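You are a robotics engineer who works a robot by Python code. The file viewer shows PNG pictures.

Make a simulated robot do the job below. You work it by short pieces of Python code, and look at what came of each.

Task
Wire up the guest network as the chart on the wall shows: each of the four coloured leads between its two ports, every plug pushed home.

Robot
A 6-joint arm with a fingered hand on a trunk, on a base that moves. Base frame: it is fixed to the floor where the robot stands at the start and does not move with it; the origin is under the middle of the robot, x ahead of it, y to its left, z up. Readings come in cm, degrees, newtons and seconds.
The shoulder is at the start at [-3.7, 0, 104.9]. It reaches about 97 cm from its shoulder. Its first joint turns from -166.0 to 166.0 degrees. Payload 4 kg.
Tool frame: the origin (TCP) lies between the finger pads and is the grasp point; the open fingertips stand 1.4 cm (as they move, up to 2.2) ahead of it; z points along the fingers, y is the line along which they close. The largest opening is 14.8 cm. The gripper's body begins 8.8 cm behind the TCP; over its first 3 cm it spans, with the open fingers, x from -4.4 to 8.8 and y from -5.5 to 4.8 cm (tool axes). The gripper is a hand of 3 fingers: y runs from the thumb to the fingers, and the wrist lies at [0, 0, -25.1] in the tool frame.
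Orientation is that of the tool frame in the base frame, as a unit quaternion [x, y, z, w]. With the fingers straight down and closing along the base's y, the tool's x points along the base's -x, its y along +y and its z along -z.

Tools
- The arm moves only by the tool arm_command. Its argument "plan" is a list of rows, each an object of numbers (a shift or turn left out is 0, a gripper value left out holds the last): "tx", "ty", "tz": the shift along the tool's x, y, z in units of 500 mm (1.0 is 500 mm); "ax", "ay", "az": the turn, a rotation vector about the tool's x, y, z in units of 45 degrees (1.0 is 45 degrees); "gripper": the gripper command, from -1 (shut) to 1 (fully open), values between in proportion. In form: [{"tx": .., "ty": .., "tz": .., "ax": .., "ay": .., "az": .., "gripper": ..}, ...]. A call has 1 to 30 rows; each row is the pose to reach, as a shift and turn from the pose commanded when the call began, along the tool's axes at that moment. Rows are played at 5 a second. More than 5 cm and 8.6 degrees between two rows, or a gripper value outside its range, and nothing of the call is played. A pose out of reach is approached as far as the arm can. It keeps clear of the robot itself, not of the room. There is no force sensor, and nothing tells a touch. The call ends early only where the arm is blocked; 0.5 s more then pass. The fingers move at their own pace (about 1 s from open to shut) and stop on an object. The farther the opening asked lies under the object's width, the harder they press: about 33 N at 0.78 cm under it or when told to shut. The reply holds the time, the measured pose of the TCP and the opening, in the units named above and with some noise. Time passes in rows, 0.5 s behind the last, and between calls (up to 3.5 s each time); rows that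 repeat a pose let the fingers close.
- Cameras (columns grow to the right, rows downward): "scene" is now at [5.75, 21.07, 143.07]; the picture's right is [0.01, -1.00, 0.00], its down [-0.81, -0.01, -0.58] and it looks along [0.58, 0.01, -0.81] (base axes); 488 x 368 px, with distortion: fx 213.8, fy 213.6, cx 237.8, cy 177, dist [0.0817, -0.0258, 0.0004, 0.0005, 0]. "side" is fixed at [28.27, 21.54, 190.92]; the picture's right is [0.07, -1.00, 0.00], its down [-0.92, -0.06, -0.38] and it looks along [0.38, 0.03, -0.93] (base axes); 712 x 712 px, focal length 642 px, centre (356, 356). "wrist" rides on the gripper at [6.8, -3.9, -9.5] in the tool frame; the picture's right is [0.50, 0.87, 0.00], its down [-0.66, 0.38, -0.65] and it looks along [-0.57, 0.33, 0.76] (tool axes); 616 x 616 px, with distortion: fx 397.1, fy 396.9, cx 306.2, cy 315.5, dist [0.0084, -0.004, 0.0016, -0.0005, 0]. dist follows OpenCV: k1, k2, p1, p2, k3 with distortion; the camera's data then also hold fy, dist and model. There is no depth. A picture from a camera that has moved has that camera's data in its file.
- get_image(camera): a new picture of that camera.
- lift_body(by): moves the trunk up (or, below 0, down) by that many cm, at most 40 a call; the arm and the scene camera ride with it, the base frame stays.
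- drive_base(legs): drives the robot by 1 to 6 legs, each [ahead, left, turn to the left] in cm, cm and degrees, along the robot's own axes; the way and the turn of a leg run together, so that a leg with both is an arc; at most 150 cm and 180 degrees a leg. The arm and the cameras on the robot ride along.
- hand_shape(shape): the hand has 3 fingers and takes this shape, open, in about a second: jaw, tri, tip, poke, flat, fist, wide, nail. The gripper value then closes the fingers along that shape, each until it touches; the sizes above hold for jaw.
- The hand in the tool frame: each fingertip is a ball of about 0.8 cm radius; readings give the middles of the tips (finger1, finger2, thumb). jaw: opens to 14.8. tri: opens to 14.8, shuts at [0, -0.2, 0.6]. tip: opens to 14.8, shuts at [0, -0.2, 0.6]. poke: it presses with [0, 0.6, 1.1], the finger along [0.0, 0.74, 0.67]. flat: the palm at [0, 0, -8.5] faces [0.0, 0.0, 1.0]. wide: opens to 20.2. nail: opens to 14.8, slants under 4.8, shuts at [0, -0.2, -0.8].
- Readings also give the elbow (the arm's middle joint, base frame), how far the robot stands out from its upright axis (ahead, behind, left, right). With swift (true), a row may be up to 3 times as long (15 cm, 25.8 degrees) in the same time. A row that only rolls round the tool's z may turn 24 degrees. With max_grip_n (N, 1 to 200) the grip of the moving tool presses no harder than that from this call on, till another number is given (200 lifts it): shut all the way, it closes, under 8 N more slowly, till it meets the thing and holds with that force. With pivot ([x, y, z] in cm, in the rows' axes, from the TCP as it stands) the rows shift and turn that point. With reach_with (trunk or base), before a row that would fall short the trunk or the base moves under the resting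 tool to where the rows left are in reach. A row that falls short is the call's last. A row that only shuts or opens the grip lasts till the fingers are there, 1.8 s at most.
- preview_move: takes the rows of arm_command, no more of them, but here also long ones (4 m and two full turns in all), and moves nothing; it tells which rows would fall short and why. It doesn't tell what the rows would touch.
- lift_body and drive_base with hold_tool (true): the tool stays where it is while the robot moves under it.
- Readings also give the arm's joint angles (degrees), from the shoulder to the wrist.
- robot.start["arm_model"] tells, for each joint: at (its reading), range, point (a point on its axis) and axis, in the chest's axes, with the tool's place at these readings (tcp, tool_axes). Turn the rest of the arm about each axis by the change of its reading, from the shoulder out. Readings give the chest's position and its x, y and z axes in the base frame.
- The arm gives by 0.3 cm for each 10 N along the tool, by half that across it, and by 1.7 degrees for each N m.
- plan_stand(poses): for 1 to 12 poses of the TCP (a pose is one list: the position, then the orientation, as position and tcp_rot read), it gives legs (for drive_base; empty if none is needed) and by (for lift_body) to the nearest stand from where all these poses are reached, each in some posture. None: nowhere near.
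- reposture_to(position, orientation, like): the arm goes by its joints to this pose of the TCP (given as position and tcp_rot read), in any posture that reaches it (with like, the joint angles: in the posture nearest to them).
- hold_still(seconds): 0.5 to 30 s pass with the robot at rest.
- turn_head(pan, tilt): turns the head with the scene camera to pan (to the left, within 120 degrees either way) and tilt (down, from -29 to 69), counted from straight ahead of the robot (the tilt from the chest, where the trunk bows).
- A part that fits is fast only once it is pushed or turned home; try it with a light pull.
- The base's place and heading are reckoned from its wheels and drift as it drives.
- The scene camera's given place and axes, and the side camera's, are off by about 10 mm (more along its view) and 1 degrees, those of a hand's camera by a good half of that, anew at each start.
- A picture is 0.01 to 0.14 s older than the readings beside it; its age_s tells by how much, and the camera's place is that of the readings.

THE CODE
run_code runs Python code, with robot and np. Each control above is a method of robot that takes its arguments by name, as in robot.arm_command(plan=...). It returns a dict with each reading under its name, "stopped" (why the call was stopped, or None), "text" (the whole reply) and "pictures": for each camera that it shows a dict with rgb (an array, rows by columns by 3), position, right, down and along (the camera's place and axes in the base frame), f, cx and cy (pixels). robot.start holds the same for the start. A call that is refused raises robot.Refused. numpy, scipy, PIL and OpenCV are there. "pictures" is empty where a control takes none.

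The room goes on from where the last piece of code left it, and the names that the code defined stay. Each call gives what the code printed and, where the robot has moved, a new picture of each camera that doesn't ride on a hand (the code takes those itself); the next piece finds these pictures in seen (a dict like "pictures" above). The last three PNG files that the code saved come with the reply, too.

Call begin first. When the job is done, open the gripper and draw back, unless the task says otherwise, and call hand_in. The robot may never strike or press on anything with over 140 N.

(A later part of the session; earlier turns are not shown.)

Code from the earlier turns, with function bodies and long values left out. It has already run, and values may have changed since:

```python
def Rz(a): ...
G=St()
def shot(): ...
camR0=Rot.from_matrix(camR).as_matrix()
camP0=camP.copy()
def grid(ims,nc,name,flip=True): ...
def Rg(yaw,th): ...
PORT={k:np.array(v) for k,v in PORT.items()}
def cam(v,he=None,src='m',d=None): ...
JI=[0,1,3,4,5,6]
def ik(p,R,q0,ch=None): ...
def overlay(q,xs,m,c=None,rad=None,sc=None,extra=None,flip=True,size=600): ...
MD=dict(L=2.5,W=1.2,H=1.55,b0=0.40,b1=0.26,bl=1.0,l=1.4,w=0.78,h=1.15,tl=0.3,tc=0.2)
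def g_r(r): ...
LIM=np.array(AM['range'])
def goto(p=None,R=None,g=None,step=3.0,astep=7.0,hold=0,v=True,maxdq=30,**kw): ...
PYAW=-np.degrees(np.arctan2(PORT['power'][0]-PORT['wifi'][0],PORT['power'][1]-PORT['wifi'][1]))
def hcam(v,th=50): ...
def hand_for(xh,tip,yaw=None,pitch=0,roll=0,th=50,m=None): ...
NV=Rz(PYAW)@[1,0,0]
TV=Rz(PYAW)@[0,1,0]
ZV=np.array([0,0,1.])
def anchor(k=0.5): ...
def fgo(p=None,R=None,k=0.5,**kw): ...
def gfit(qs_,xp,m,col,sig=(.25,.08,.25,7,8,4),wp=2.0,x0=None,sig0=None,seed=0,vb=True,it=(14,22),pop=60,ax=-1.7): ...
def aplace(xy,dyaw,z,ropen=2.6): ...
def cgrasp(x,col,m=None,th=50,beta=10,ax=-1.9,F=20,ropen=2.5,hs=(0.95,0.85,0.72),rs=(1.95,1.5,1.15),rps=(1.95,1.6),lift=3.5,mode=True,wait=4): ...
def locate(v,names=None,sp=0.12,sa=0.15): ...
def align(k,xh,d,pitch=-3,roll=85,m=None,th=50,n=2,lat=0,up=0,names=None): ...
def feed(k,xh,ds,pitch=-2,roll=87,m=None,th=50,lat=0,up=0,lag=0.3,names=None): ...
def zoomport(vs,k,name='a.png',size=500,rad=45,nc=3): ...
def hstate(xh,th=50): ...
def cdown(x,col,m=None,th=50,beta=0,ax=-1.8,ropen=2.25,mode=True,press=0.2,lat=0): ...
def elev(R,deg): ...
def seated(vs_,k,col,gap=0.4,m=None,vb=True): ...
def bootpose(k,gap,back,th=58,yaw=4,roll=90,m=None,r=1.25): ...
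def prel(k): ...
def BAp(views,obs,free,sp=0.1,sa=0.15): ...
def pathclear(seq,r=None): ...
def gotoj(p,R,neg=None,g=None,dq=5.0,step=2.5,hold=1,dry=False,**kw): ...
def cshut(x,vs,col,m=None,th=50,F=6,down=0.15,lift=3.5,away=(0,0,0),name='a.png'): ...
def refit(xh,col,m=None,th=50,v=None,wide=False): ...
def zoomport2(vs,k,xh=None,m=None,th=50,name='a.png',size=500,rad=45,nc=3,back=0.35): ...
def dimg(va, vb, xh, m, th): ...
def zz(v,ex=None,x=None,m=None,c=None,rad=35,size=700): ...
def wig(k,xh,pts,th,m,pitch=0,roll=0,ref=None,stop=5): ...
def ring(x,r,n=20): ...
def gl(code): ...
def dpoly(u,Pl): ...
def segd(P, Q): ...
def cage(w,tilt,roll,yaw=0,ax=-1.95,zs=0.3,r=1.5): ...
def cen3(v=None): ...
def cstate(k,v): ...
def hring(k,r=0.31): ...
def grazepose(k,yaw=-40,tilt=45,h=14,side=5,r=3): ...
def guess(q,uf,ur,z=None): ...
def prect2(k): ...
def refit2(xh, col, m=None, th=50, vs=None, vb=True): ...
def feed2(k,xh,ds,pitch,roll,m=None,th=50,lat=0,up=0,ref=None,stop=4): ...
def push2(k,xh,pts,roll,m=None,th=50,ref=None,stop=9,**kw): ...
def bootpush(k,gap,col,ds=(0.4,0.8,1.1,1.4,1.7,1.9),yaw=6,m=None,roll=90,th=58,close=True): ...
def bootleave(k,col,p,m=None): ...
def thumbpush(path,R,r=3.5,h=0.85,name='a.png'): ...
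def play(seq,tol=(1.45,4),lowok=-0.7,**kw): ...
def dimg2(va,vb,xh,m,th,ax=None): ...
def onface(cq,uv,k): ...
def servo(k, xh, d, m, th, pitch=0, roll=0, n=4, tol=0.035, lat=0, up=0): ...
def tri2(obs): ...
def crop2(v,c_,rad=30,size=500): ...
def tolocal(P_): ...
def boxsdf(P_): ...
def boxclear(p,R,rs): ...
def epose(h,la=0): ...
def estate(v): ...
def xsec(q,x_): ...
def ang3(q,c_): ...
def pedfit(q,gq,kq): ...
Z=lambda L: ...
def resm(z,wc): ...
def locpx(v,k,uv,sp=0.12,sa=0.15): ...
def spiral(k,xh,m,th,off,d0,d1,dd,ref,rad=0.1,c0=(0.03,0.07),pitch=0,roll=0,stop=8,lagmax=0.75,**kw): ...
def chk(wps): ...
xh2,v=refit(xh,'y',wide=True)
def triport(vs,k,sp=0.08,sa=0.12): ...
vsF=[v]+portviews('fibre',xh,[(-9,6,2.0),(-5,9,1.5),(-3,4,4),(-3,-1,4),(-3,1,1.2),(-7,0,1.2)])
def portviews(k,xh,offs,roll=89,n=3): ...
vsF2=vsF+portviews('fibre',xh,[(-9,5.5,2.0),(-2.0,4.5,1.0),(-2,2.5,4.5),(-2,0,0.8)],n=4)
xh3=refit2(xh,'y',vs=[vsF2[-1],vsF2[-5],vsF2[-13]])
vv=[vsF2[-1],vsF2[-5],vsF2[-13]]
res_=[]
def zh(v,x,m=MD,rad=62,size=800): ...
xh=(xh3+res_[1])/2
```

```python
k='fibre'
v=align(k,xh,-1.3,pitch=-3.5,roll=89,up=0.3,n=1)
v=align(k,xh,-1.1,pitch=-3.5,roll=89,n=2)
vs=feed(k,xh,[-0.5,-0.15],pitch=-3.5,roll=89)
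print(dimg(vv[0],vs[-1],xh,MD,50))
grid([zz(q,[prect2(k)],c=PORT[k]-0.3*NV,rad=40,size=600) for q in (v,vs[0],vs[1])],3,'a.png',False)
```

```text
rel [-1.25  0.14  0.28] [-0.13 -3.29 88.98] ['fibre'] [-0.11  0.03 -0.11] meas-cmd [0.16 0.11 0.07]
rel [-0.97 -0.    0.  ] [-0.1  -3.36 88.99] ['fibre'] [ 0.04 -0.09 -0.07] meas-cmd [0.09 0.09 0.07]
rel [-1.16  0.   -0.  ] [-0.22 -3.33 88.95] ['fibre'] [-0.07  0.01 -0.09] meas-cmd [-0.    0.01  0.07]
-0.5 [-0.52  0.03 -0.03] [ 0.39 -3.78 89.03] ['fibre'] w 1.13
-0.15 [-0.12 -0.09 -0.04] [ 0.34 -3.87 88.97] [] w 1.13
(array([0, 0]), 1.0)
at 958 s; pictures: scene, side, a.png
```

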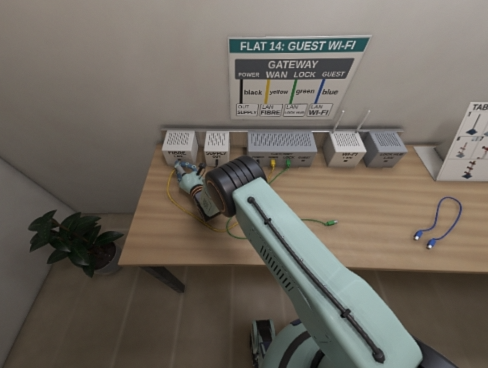

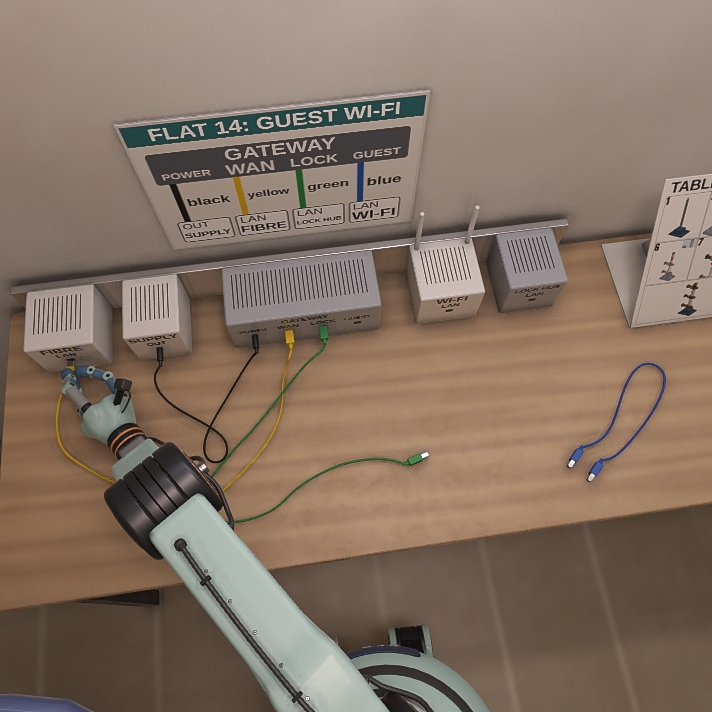

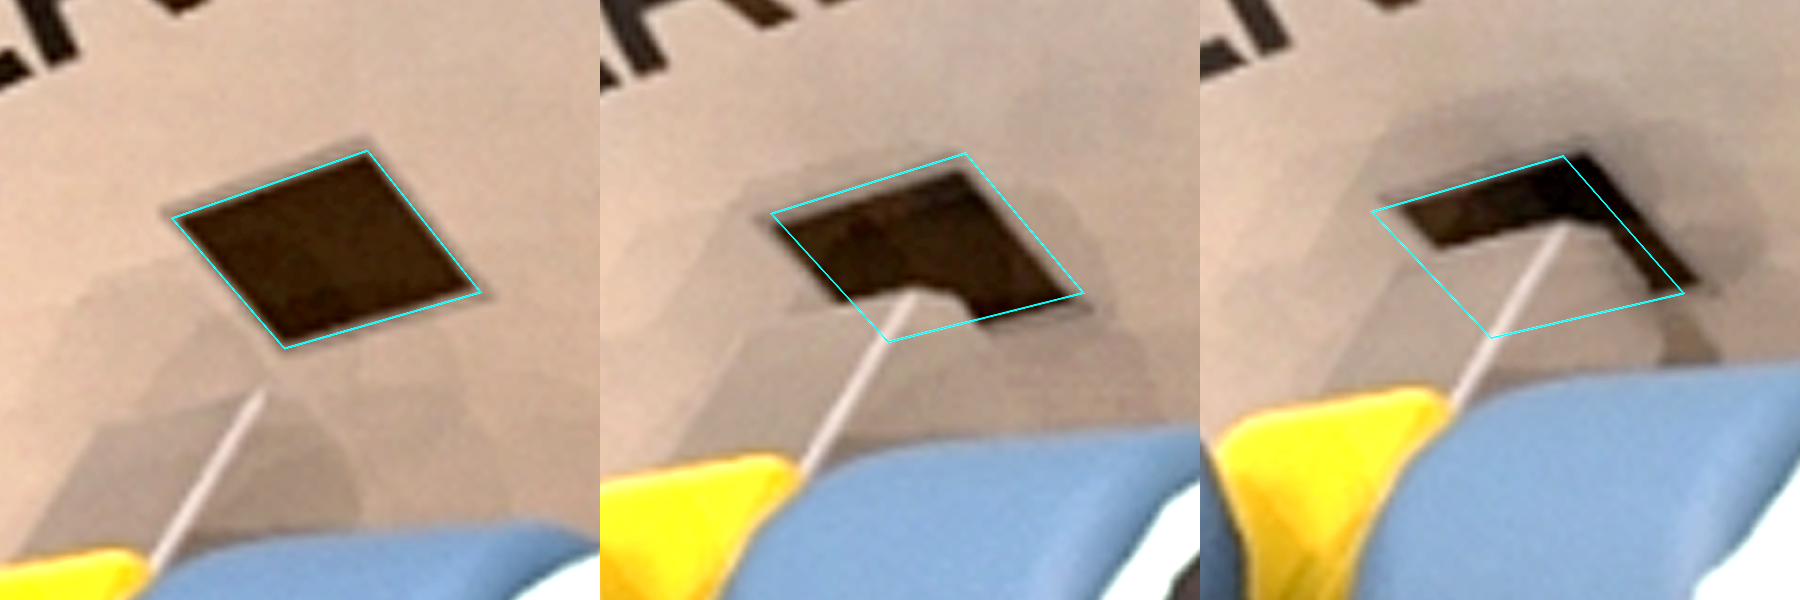

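```python
v0=vs[-1]
o=feed2(k,xh,[0.05,0.2,0.35,0.5,0.7],-3.5,89.5,ref=v0)
grid([zz(q,None,c=PORT[k]-0.3*NV,rad=40,size=500) for q in o],3,'a.png',False)
```

```text
0.05 [0.04 0.03 0.07] [ 0.47 -3.79 89.45] 0 w 1.13 (array([0, 0]), 1.0)
0.2 [ 0.15  0.01 -0.04] [ 0.33 -3.82 89.46] 0 w 1.13 (array([0, 0]), 0.99)
0.35 [0.19 0.05 0.1 ] [ 0.34 -3.87 89.49] 0 w 1.13 (array([0, 0]), 0.99)
0.5 [ 0.38 -0.01  0.04] [ 0.49 -3.82 89.47] 0 w 1.13 (array([0, 1]), 0.99)
0.7 [ 0.67 -0.08  0.12] [ 0.44 -3.83 89.39] 0 w 1.16 (array([-1,  3]), 0.97)
at 961 s; pictures: scene, side, a.png
```

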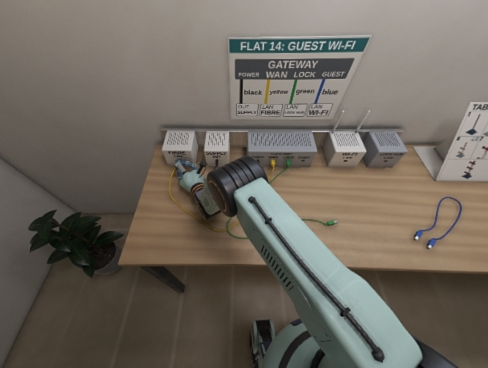

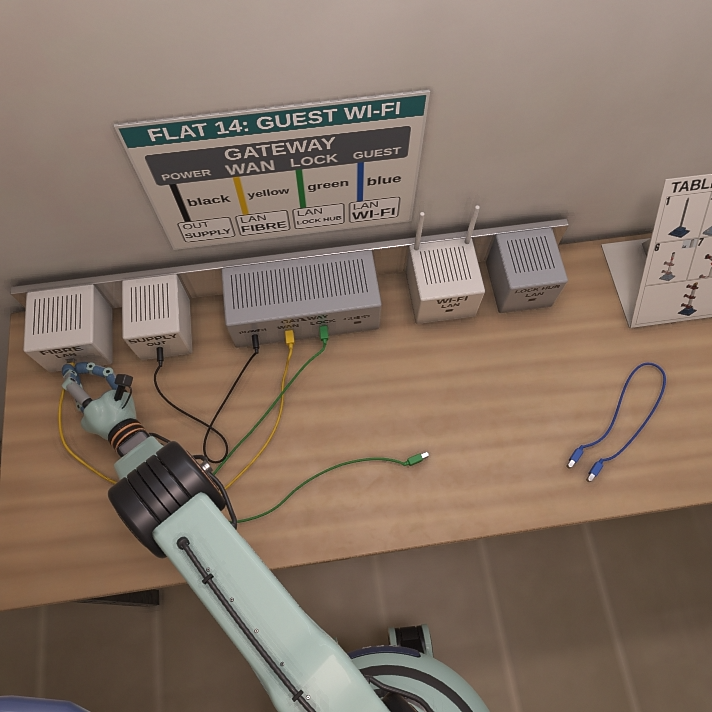

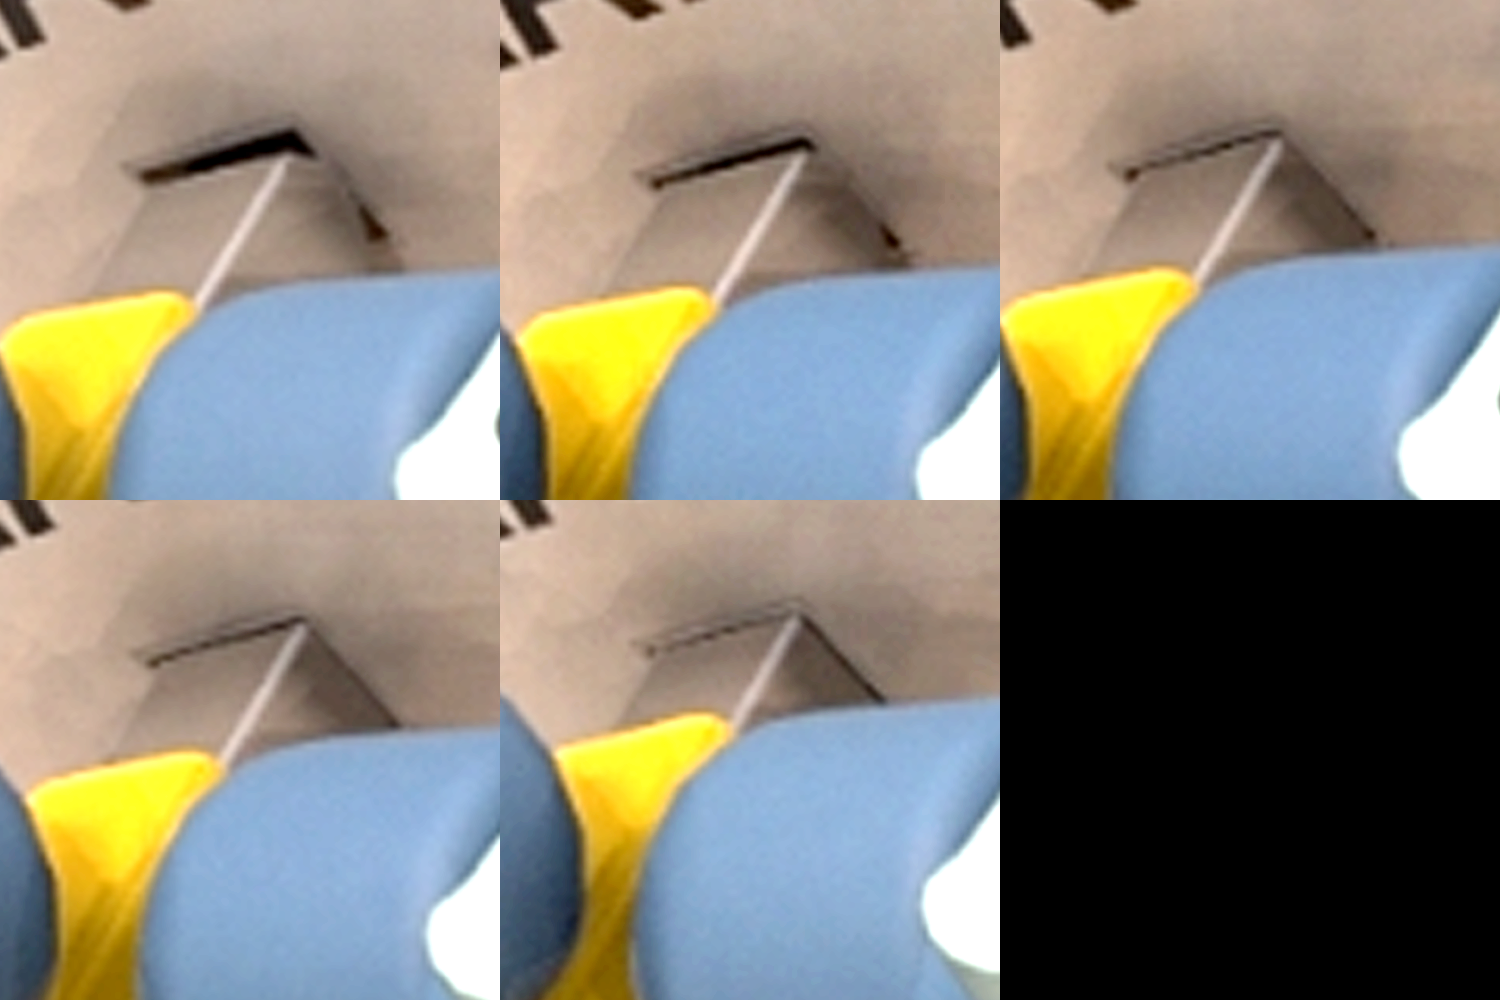

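```python
o=push2(k,xh,[(0.75,0,-0.05,-2.8),(0.95,0,-0.08,-2.5),(1.15,0,-0.08,-2.5),(1.4,0,-0.08,-2.5),(1.1,0,-0.08,-2.5)],89.5,ref=v0,max_grip_n=12)
grid([zz(q,None,c=PORT[k]-0.8*NV,rad=60,size=500) for q in o],3,'a.png',False)
```

```text
(0.75, 0, -0.05, -2.8) [ 0.67 -0.15  0.01] [ 0.07 -3.02 89.46] 0 w 1.02 (array([1, 5]), 0.95)
(0.95, 0, -0.08, -2.5) [ 0.59 -0.16 -0.16] [ 0.19 -2.94 89.46] 0 w 1.14 (array([1, 7]), 0.95)
(1.15, 0, -0.08, -2.5) [ 0.93 -0.22 -0.04] [ 0.09 -2.92 89.42] 0 w 1.14 (array([0, 8]), 0.95)
(1.4, 0, -0.08, -2.5) [ 1.03 -0.13 -0.02] [ 0.15 -2.91 89.44] 0 w 1.15 (array([0, 8]), 0.94)
(1.1, 0, -0.08, -2.5) [ 1.01 -0.13 -0.01] [ 0.09 -2.9  89.46] 0 w 1.15 (array([0, 7]), 0.96)
at 964 s; pictures: scene, side, a.png
```

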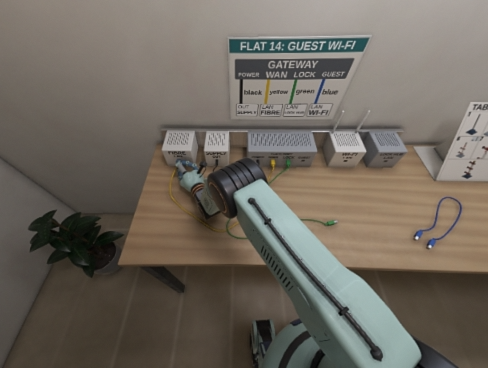

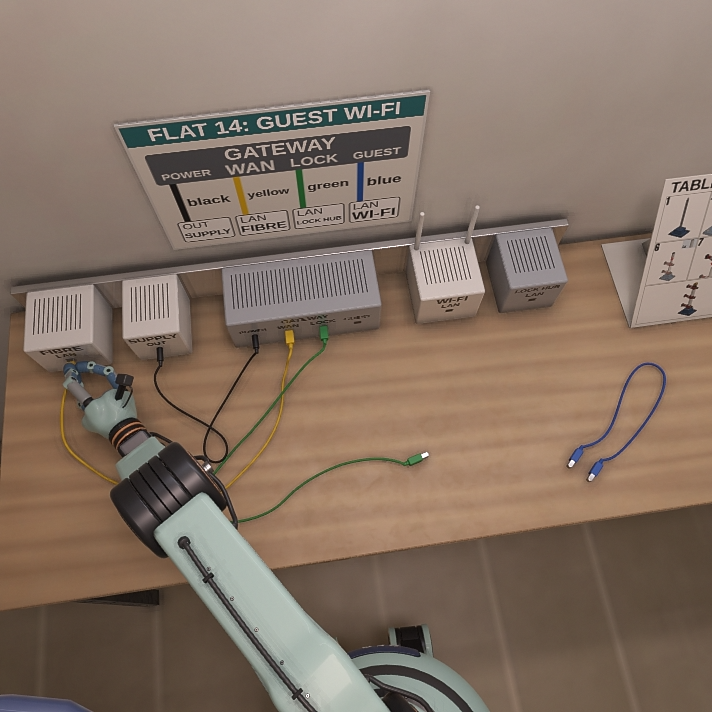

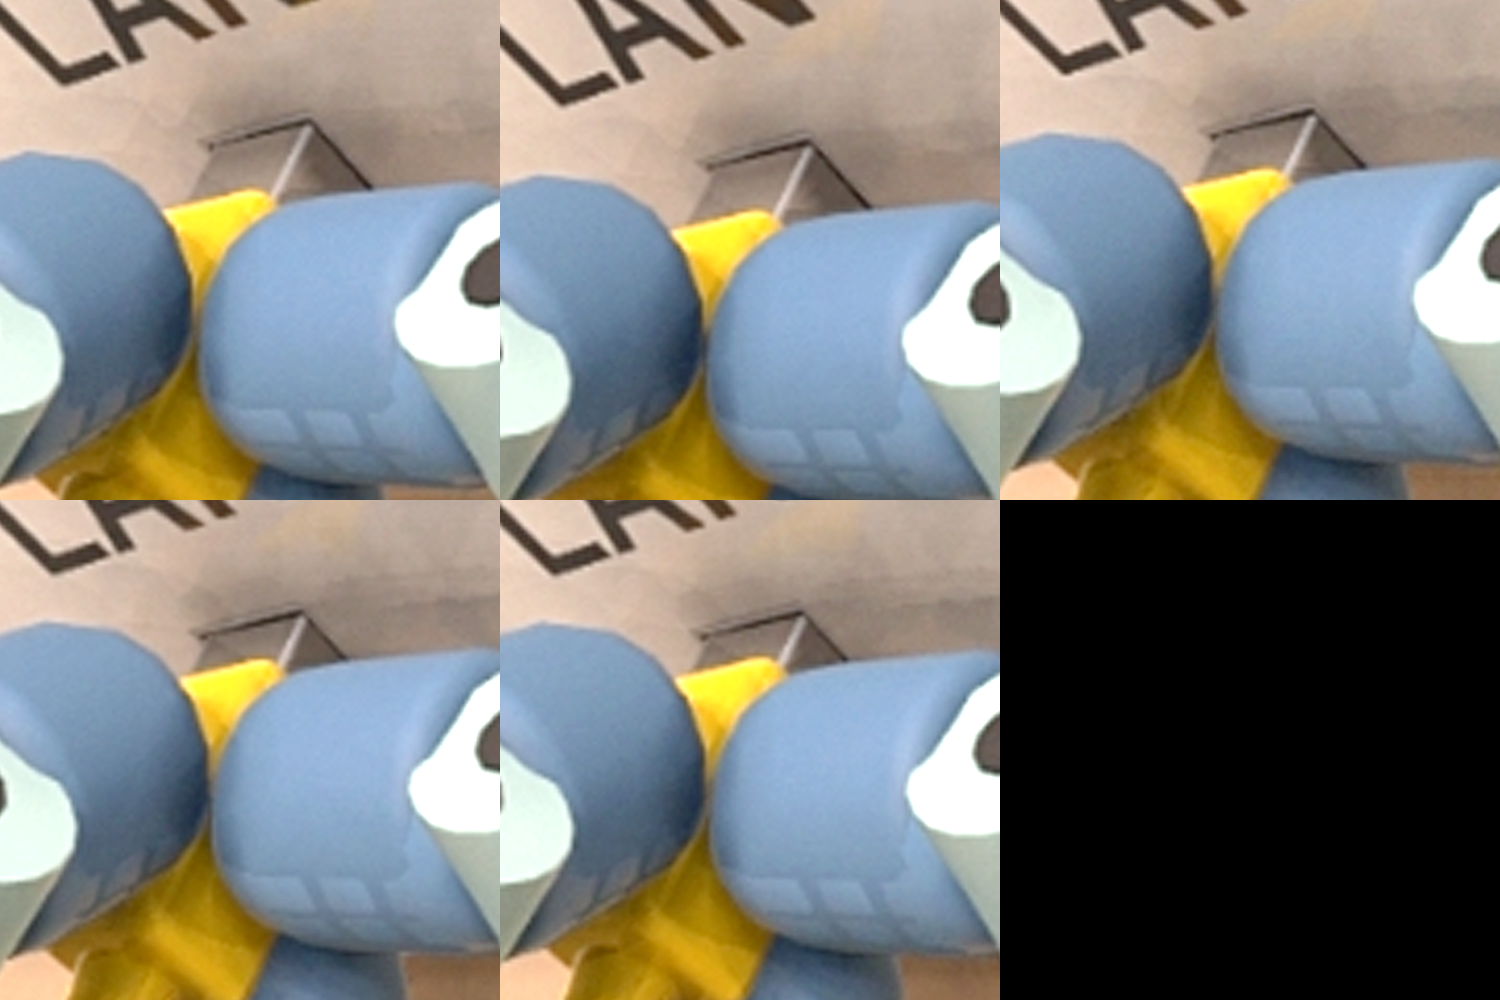

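```python
def letgo(k,col):
    goto(hold=1,max_grip_n=2,v=False)
    goto(R=elev(G.R,2),g=g_r(1.75),hold=3,v=False); va=shot()
    goto(G.p-0.9*NV,elev(G.R,3),step=0.3,v=False); goto(g=g_r(2.1),hold=2,v=False); vb=shot()
    xs_,gap,mm=seated([va],k,col,0.45); xs_,gap,mm=seated([vb],k,col,0.45)
    grid([zz(va,None,c=PORT[k]-1.5*NV,size=500,rad=75),zz(vb,None,c=PORT[k]-1.5*NV,size=500,rad=75),zz(vb,[prect2(k)],xs_,mm,c=PORT[k]-1.5*NV,size=500,rad=75)],3,'a.png',False)
    return gap,xs_
gap,xs_=letgo(k,'y')
```

```text
fibre gap 0.56 off [0.06 0.03] ang [-1.47  0.06 87.29]
fibre gap 0.49 off [ 0.07 -0.06] ang [-1.1  -0.42 89.54]
at 968 s; pictures: scene, side, a.png
```

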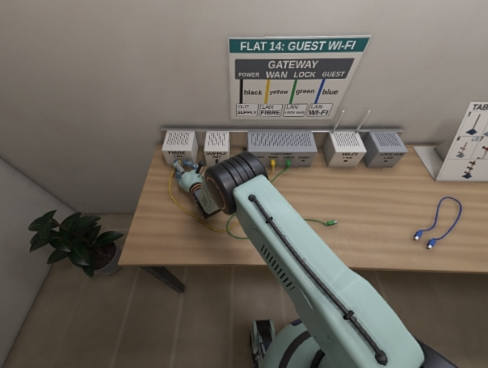

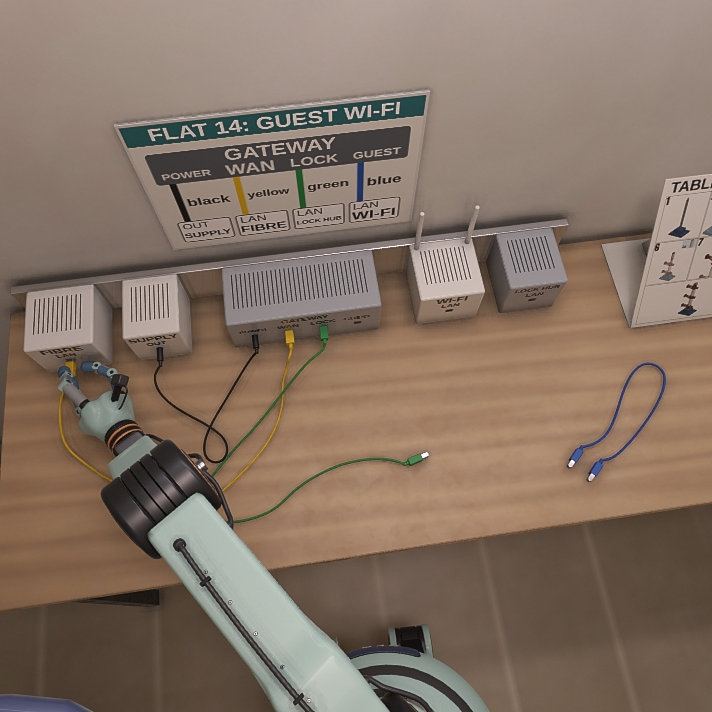

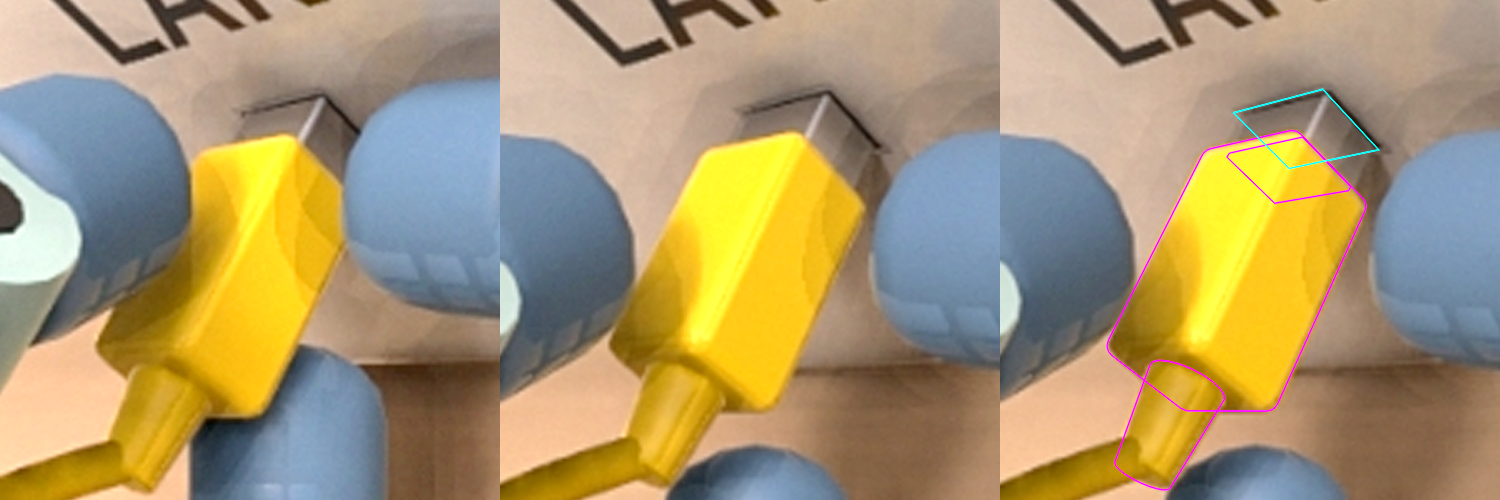

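```python
pb,vs=bootpush(k,0.5,'y',ds=(0.4,0.8,1.1,1.4,1.7))
grid([zz(q,None,c=PORT[k]-1.8*NV,rad=80,size=450) for q in vs],4,'a.png',False)
```

```text
(2.38, 0, 0.17, 6) (1.91, 0, -0.39, 6)
off [-0.02  0.03  0.09] []
w 0.09
0.4 [ 0.04 -0.01  0.02] lag 0.36 w 0.01 0
0.8 [0.11 0.06 0.16] lag 0.69 w 0.01 0
1.1 [ 0.45 -0.13  0.18] lag 0.65 w 0.01 0
1.4 [ 0.47 -0.12  0.17] lag 0.93 w 0.01 0
1.7 [ 0.48 -0.1   0.17] lag 1.22 w 0.0 0
at 977 s; pictures: scene, side, a.png
```

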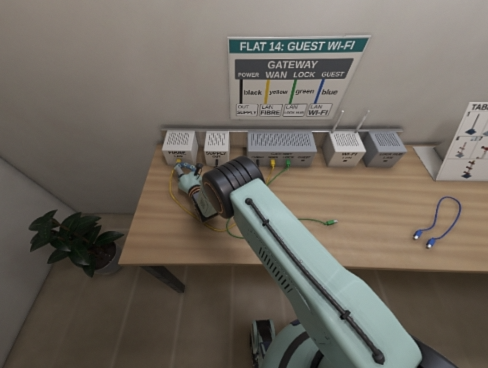

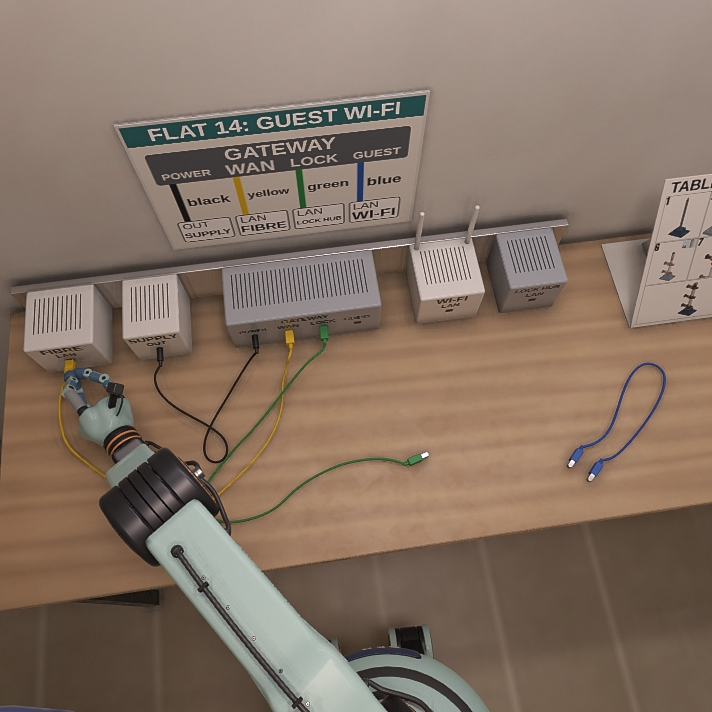

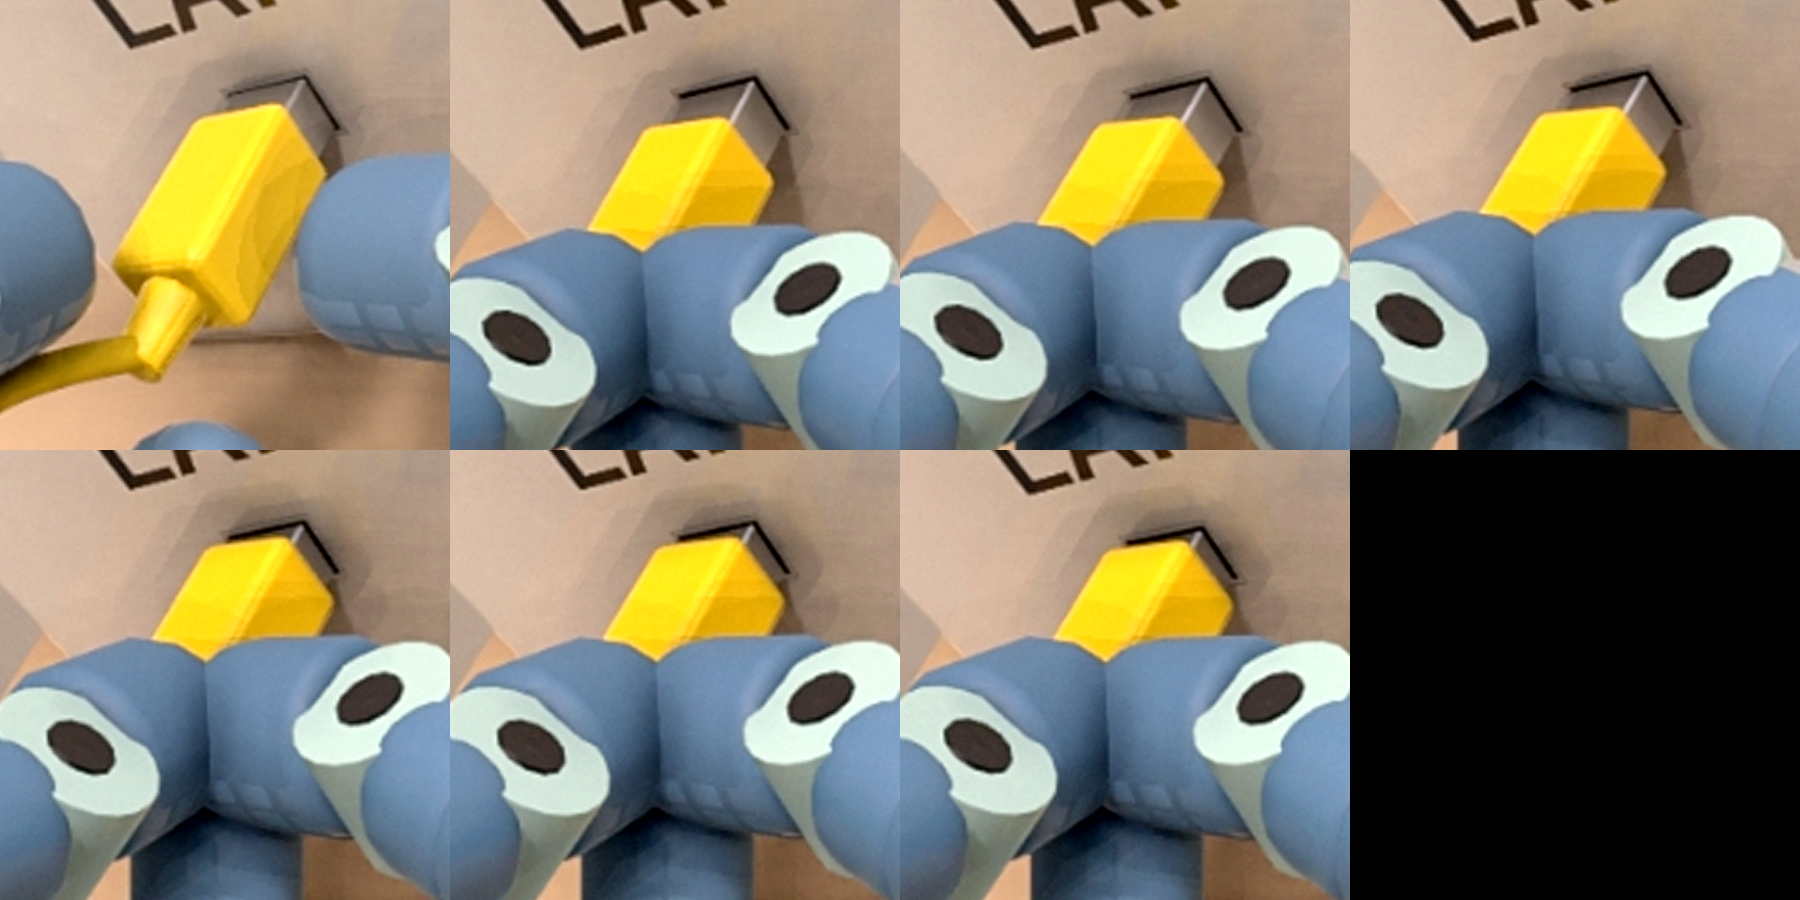

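```python
gap=bootleave(k,'y',pb)
```

```text
unload [-0.07 -0.3   0.04]
fibre gap 0.09 off [0.08 0.03] ang [-3.16  1.13 89.68]
fibre gap 0.05 off [0.1  0.09] ang [-1.86 -0.78 90.03]
fibre gap 0.01 off [0.15 0.01] ang [-4.41  2.12 89.1 ]
at 983 s; pictures: scene, side, a.png
```

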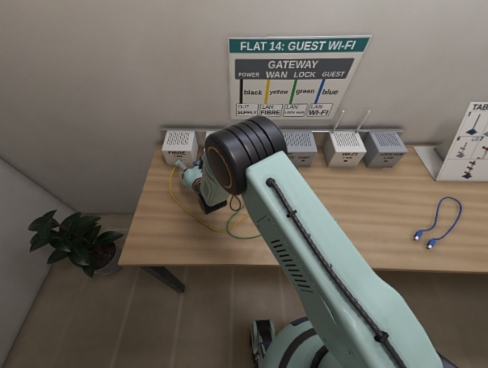

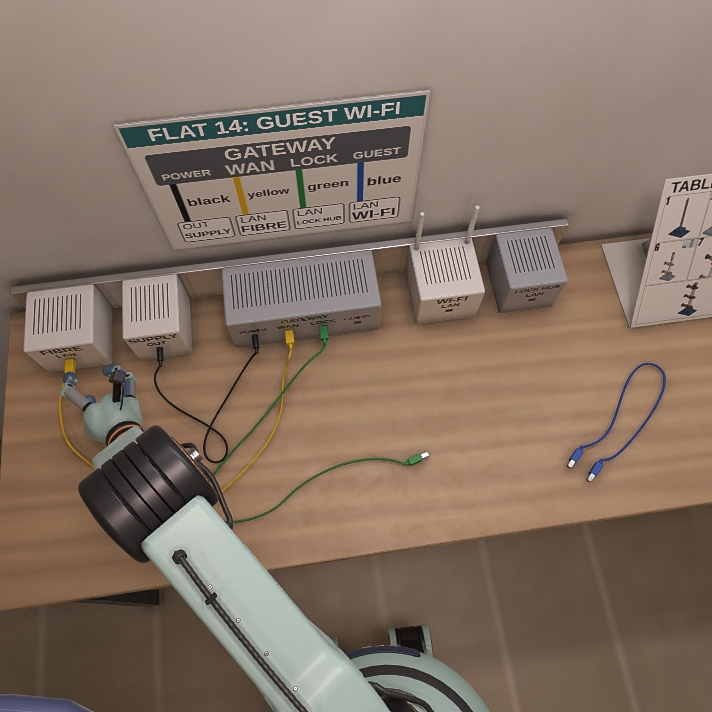

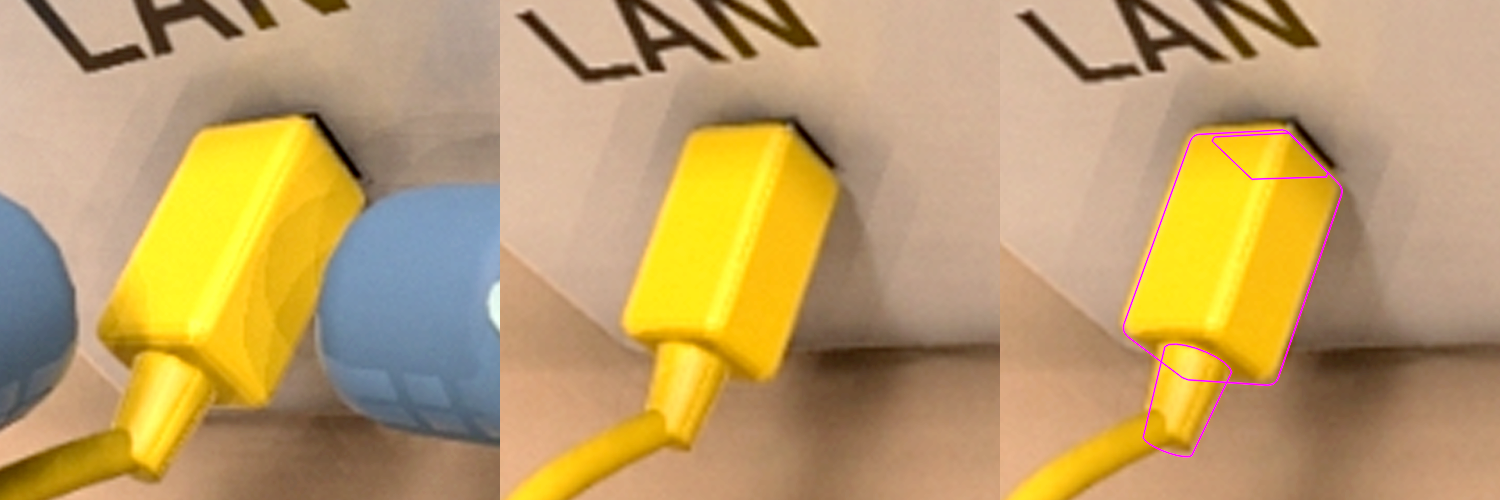

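```python
def findgraze(k,yaws=range(-90,91,15),neg=True):
    out=[]; q0=np.array(G.last['joint angles'])
    for yw in yaws:
        for tl in(20,30,40,50):
            for side in(-8,-4,0,4,8):
                for h in(12,14,16):
                    p,R,cl,dv=grazepose(k,yw,tl,h,side,3.5)
                    u=397*dv[0]/dv[2]+306; v_=397*dv[1]/dv[2]+315
                    if dv[2]>0 and cl[0]>1.5 and 120<u<500 and 50<v_<170 and abs(side)<h*0.55:
                        q,e=ik(p,R,q0)
                        if e<0.2 and not any((q[JI]<LIM[JI,0]+3)|(q[JI]>LIM[JI,1]-3)) and abs(q[5])>15: out.append((abs(q-q0)[4:].sum()+3*h,yw,tl,h,side,cl,(round(u),round(v_)),np.round(q)))
    out.sort(key=lambda a:a[0]); return out
fgo(G.p+[-3,-1,4],step=1.2,v=False)
o=findgraze('fibre')
for a in o[:6]: print(a)
```

```text
(np.float64(206.62053424928487), -45, 20, 14, 0, (1.58, 1, 6.28, 8), (163, 69), array([-40.,  84.,   0.,  12., -24.,  78., 150.]))
(np.float64(213.59228458451383), -45, 20, 16, 0, (2.12, 0, 8.28, 8), (163, 71), array([-41.,  83.,   0.,  12., -24.,  80., 149.]))
at 984 s; pictures: scene, side
```

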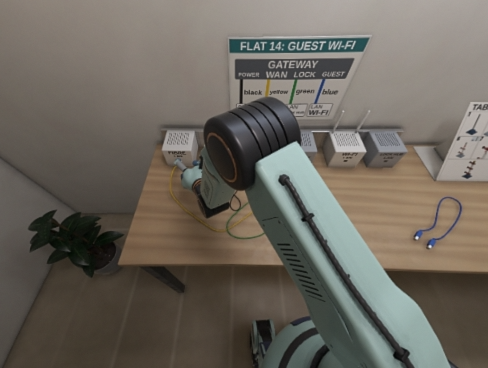

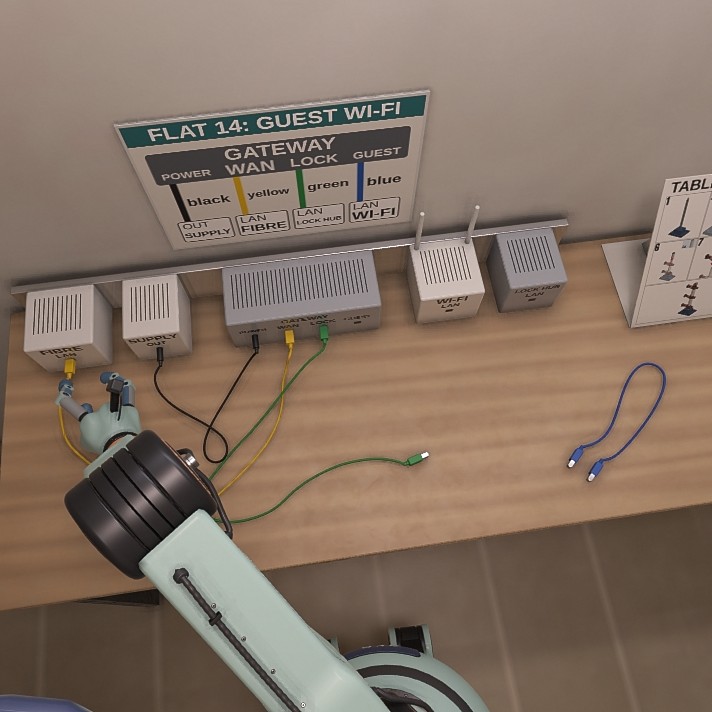

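```python
def findgraze(k,N=6000,seed=0,off=0.25):
    rg=np.random.default_rng(seed); out=[]; q0=np.array(G.last['joint angles'])
    for i in range(N):
        yw,tl,sp,side,h=rg.uniform([-90,20,-180,-7,11],[110,70,180,7,16])
        R=Rg(yw,tl)@Rz(sp); c_=PORT[k]-off*NV+side*TV+h*ZV; p=c_-R@camP0; dv=camR0.T@R.T@(PORT[k]-c_)
        if dv[2]<=0: continue
        u=397*dv[0]/dv[2]+306; v_=397*dv[1]/dv[2]+315
        if not(120<u<500 and 50<v_<170): continue
        cl=boxclear(p,R,[3.5]*3)
        if cl[0]<1.5 or cl[2]<5: continue
        q,e=ik(p,R,q0)
        if e<0.2 and not any((q[JI]<LIM[JI,0]+5)|(q[JI]>LIM[JI,1]-5)) and q[5]*np.sign(q0[5])>15 and q[3]>30: out.append((abs(q-q0)[4:].sum()+3*h,p,R,(yw,tl,sp,side,h),cl,(round(u),round(v_)),np.round(q)))
    out.sort(key=lambda a:a[0]); return out
o=findgraze('fibre',N=20000)
print(G.last['joint angles'])
for a in o[:6]: print(round(a[0]),a[1],np.round(a[3]),a[4:])
```

```text
[-36.0, 53.2, 0.0, 107.8, 6.6, -54.0, 148.1]
at 984 s; pictures: none, as the robot has not moved
```

```python
fgo(G.p+[-3,-3,5],step=1.5,v=False)
gotoj((70,50,96),Rg(-60,5),neg=False,dry=True)
gotoj((70,50,96),Rg(-60,5),neg=False); anchor(0.7)
def findgraze(k,N=6000,seed=0,off=0.25,tl0=0):
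    rg=np.random.default_rng(seed); out=[]; q0=np.array(G.last['joint angles'])
    for i in range(N):
        yw,tl,sp,side,h=rg.uniform([-180,tl0,-180,-7,11],[180,50,180,7,16])
        R=Rg(yw,tl)@Rz(sp); c_=PORT[k]-off*NV+side*TV+h*ZV; p=c_-R@camP0; dv=camR0.T@R.T@(PORT[k]-c_)
        if dv[2]<=0: continue
        u=397*dv[0]/dv[2]+306; v_=397*dv[1]/dv[2]+315
        if not(120<u<500 and 50<v_<170): continue
        cl=boxclear(p,R,[3.5]*3)
        if cl[0]<1.5 or cl[2]<5 or p[0]>PORT[k][0]-2: continue
        q,e=ik(p,R,q0)
        if e<0.2 and not any((q[JI]<LIM[JI,0]+5)|(q[JI]>LIM[JI,1]-5)) and q[5]*np.sign(q0[5])>15 and q[3]>30: out.append((abs(q-q0)[4:].sum()+3*h,p,R,(yw,tl,sp,side,h),cl,(round(u),round(v_)),np.round(q)))
    out.sort(key=lambda a:a[0]); return out
o=findgraze('fibre',N=20000)
for a in o[:6]: print(round(a[0]),a[1],np.round(a[3]),a[4:])
```

```text
q0 [-35.22  43.79   0.   118.95   5.43 -55.58 148.59] q1 [-36.59  48.96   0.    65.66  -9.51  61.69 160.78] low 12.7 front -99.0 tilt [65. 62. 59. 56. 54. 51. 48. 45. 42. 40. 37. 34. 31. 28. 25. 22. 19. 17. 14. 11.  8.  6.  5.  5.] dir [ 32.  33.  33.  34.  34.  35.  36.  36.  37.  37.  37.  38.  38.  38.  37.  37.  36.  34.  32.  27.  19.   4. -25. -60.]
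at [70.03 49.97 95.94] err [ 0.03 -0.03 -0.06] ang 0.32 w 5.38 q [-36.7, 49.2, 0.0, 65.1, -9.4, 62.4, 160.7]
53 [77.17 56.29 86.53] [ 1. 11. 60. -3. 15.] ((3.1, 1, 6.28, 4), (210, 71), array([-37.,  69.,   0.,  42., -12.,  56., 162.]))
54 [76.8  58.19 86.17] [24.  9. 90. -3. 14.] ((3.26, 9, 6.08, 4), (255, 57), array([-37.,  71.,   0.,  38.,  -6.,  58., 165.]))
54 [77.16 61.   86.41] [30. 12. 87.  1. 14.] ((2.95, 1, 6.18, 4), (383, 76), array([-39.,  74.,   0.,  31.,  -6.,  59., 157.]))
57 [77.74 60.34 86.15] [15. 14. 78. -0. 14.] ((2.72, 9, 5.76, 4), (337, 98), array([-39.,  73.,   0.,  34., -11.,  56., 166.]))
58 [77.48 62.54 87.5 ] [35. 15. 94.  2. 16.] ((2.83, 1, 7.18, 4), (427, 92), array([-39.,  74.,   0.,  31.,  -5.,  57., 159.]))
64 [78.28 60.72 86.31] [23. 18. 82.  0. 15.] ((2.17, 1, 5.76, 4), (362, 125), array([-39.,  70.,   0.,  41., -11.,  48., 164.]))
at 991 s; pictures: scene, side
```

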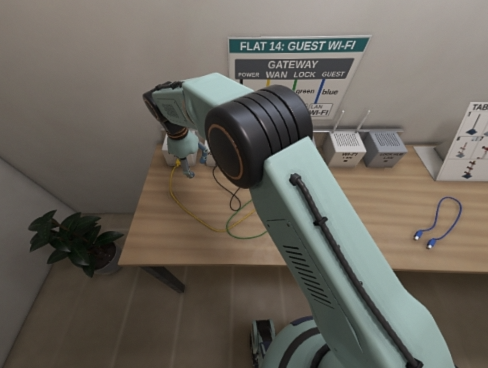

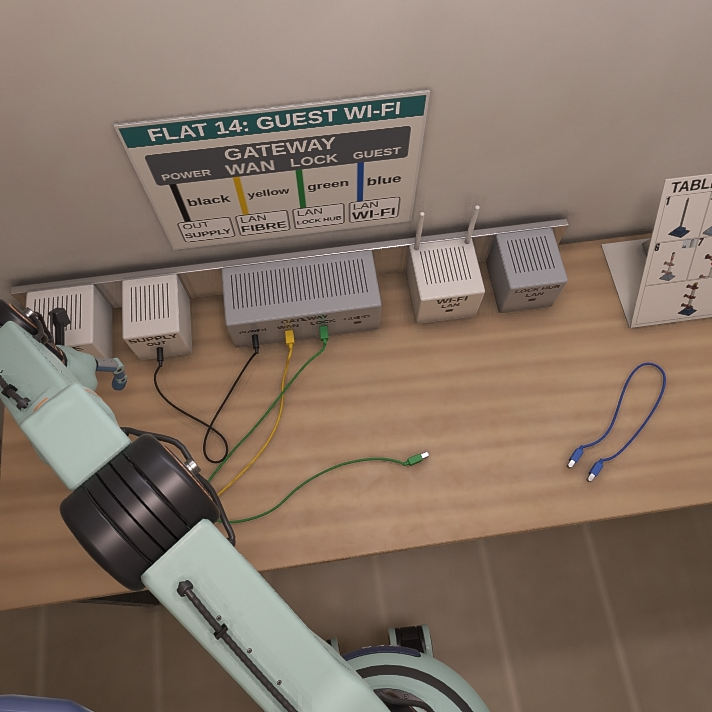

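```python
_,p,R=o[0][:3]; p=p+[0,0,0.8]
fgo(p+[-2,0,4],R,step=2,v=False); fgo(p,R,step=1.2,hold=2); vg=shot()
grid([vg['rgb'],zz(vg,None,c=PORT['fibre']-1.0*NV,size=616,rad=50)],2,'a.png',False)
fgo(p+[-3,0,7],R,step=2,v=False)
```

```text
at [77.16 56.21 87.34] err [-0.   -0.07  0.01] ang 0.11 w 5.38 q [-37.3, 67.6, 0.0, 42.7, -11.5, 56.8, 161.4]
at 995 s; pictures: scene, side, a.png
```

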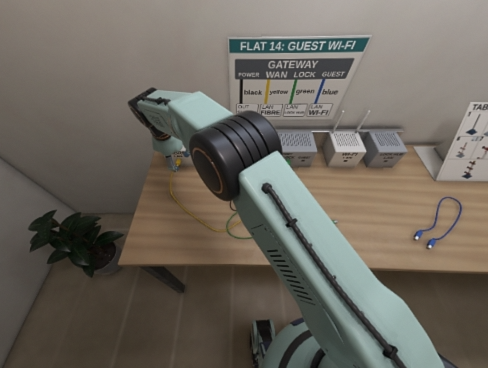

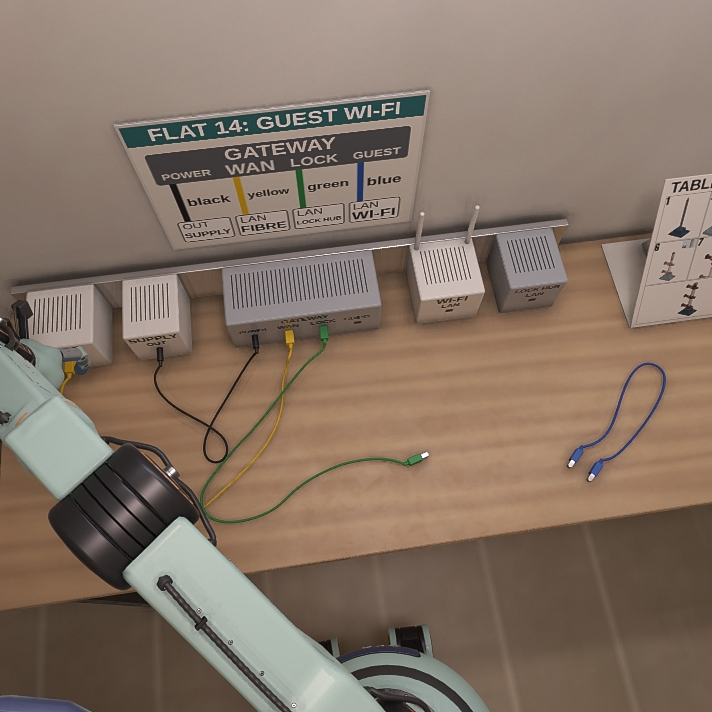

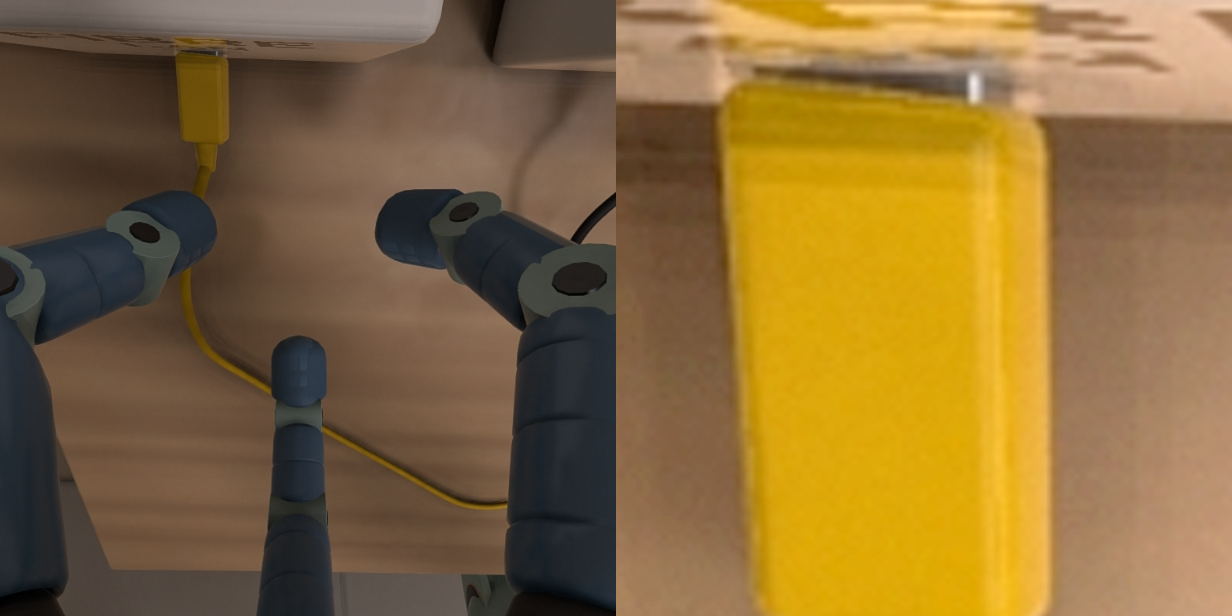

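```python
pg,Rgz=p.copy(),R.copy(); dgz=pg-PORT['fibre']
VG={'fibre':vg}
for kk in('supply','wan','lock'):
    pp=PORT[kk]+dgz+0.25*NV; print(boxclear(pp,Rgz,[3.5]*3))
    fgo(pp+[-1,0,4],Rgz,step=2.5,v=False); fgo(pp,step=1.2,hold=2,v=False); VG[kk]=shot(); print(kk,Rz(PYAW).T@(cam(VG[kk])['position']-PORT[kk]))
    fgo(pp+[-1,0,4],step=2,v=False)
print(Rz(PYAW).T@(cam(vg)['position']-PORT['fibre']))
grid([zz(VG[kk],None,c=PORT[kk]-0.7*NV,size=480,rad=40) for kk in VG],4,'a.png',False)
```

```text
(2.83, 9, 7.11, 4)
supply [-0.42 -3.38 15.1 ]
(2.6, 1, 7.12, 4)
wan [-0.32 -3.39 15.11]
(2.6, 1, 7.12, 4)
lock [-0.27 -3.21 15.2 ]
[-0.62 -3.23 15.27]
at 1007 s; pictures: scene, side, a.png
```

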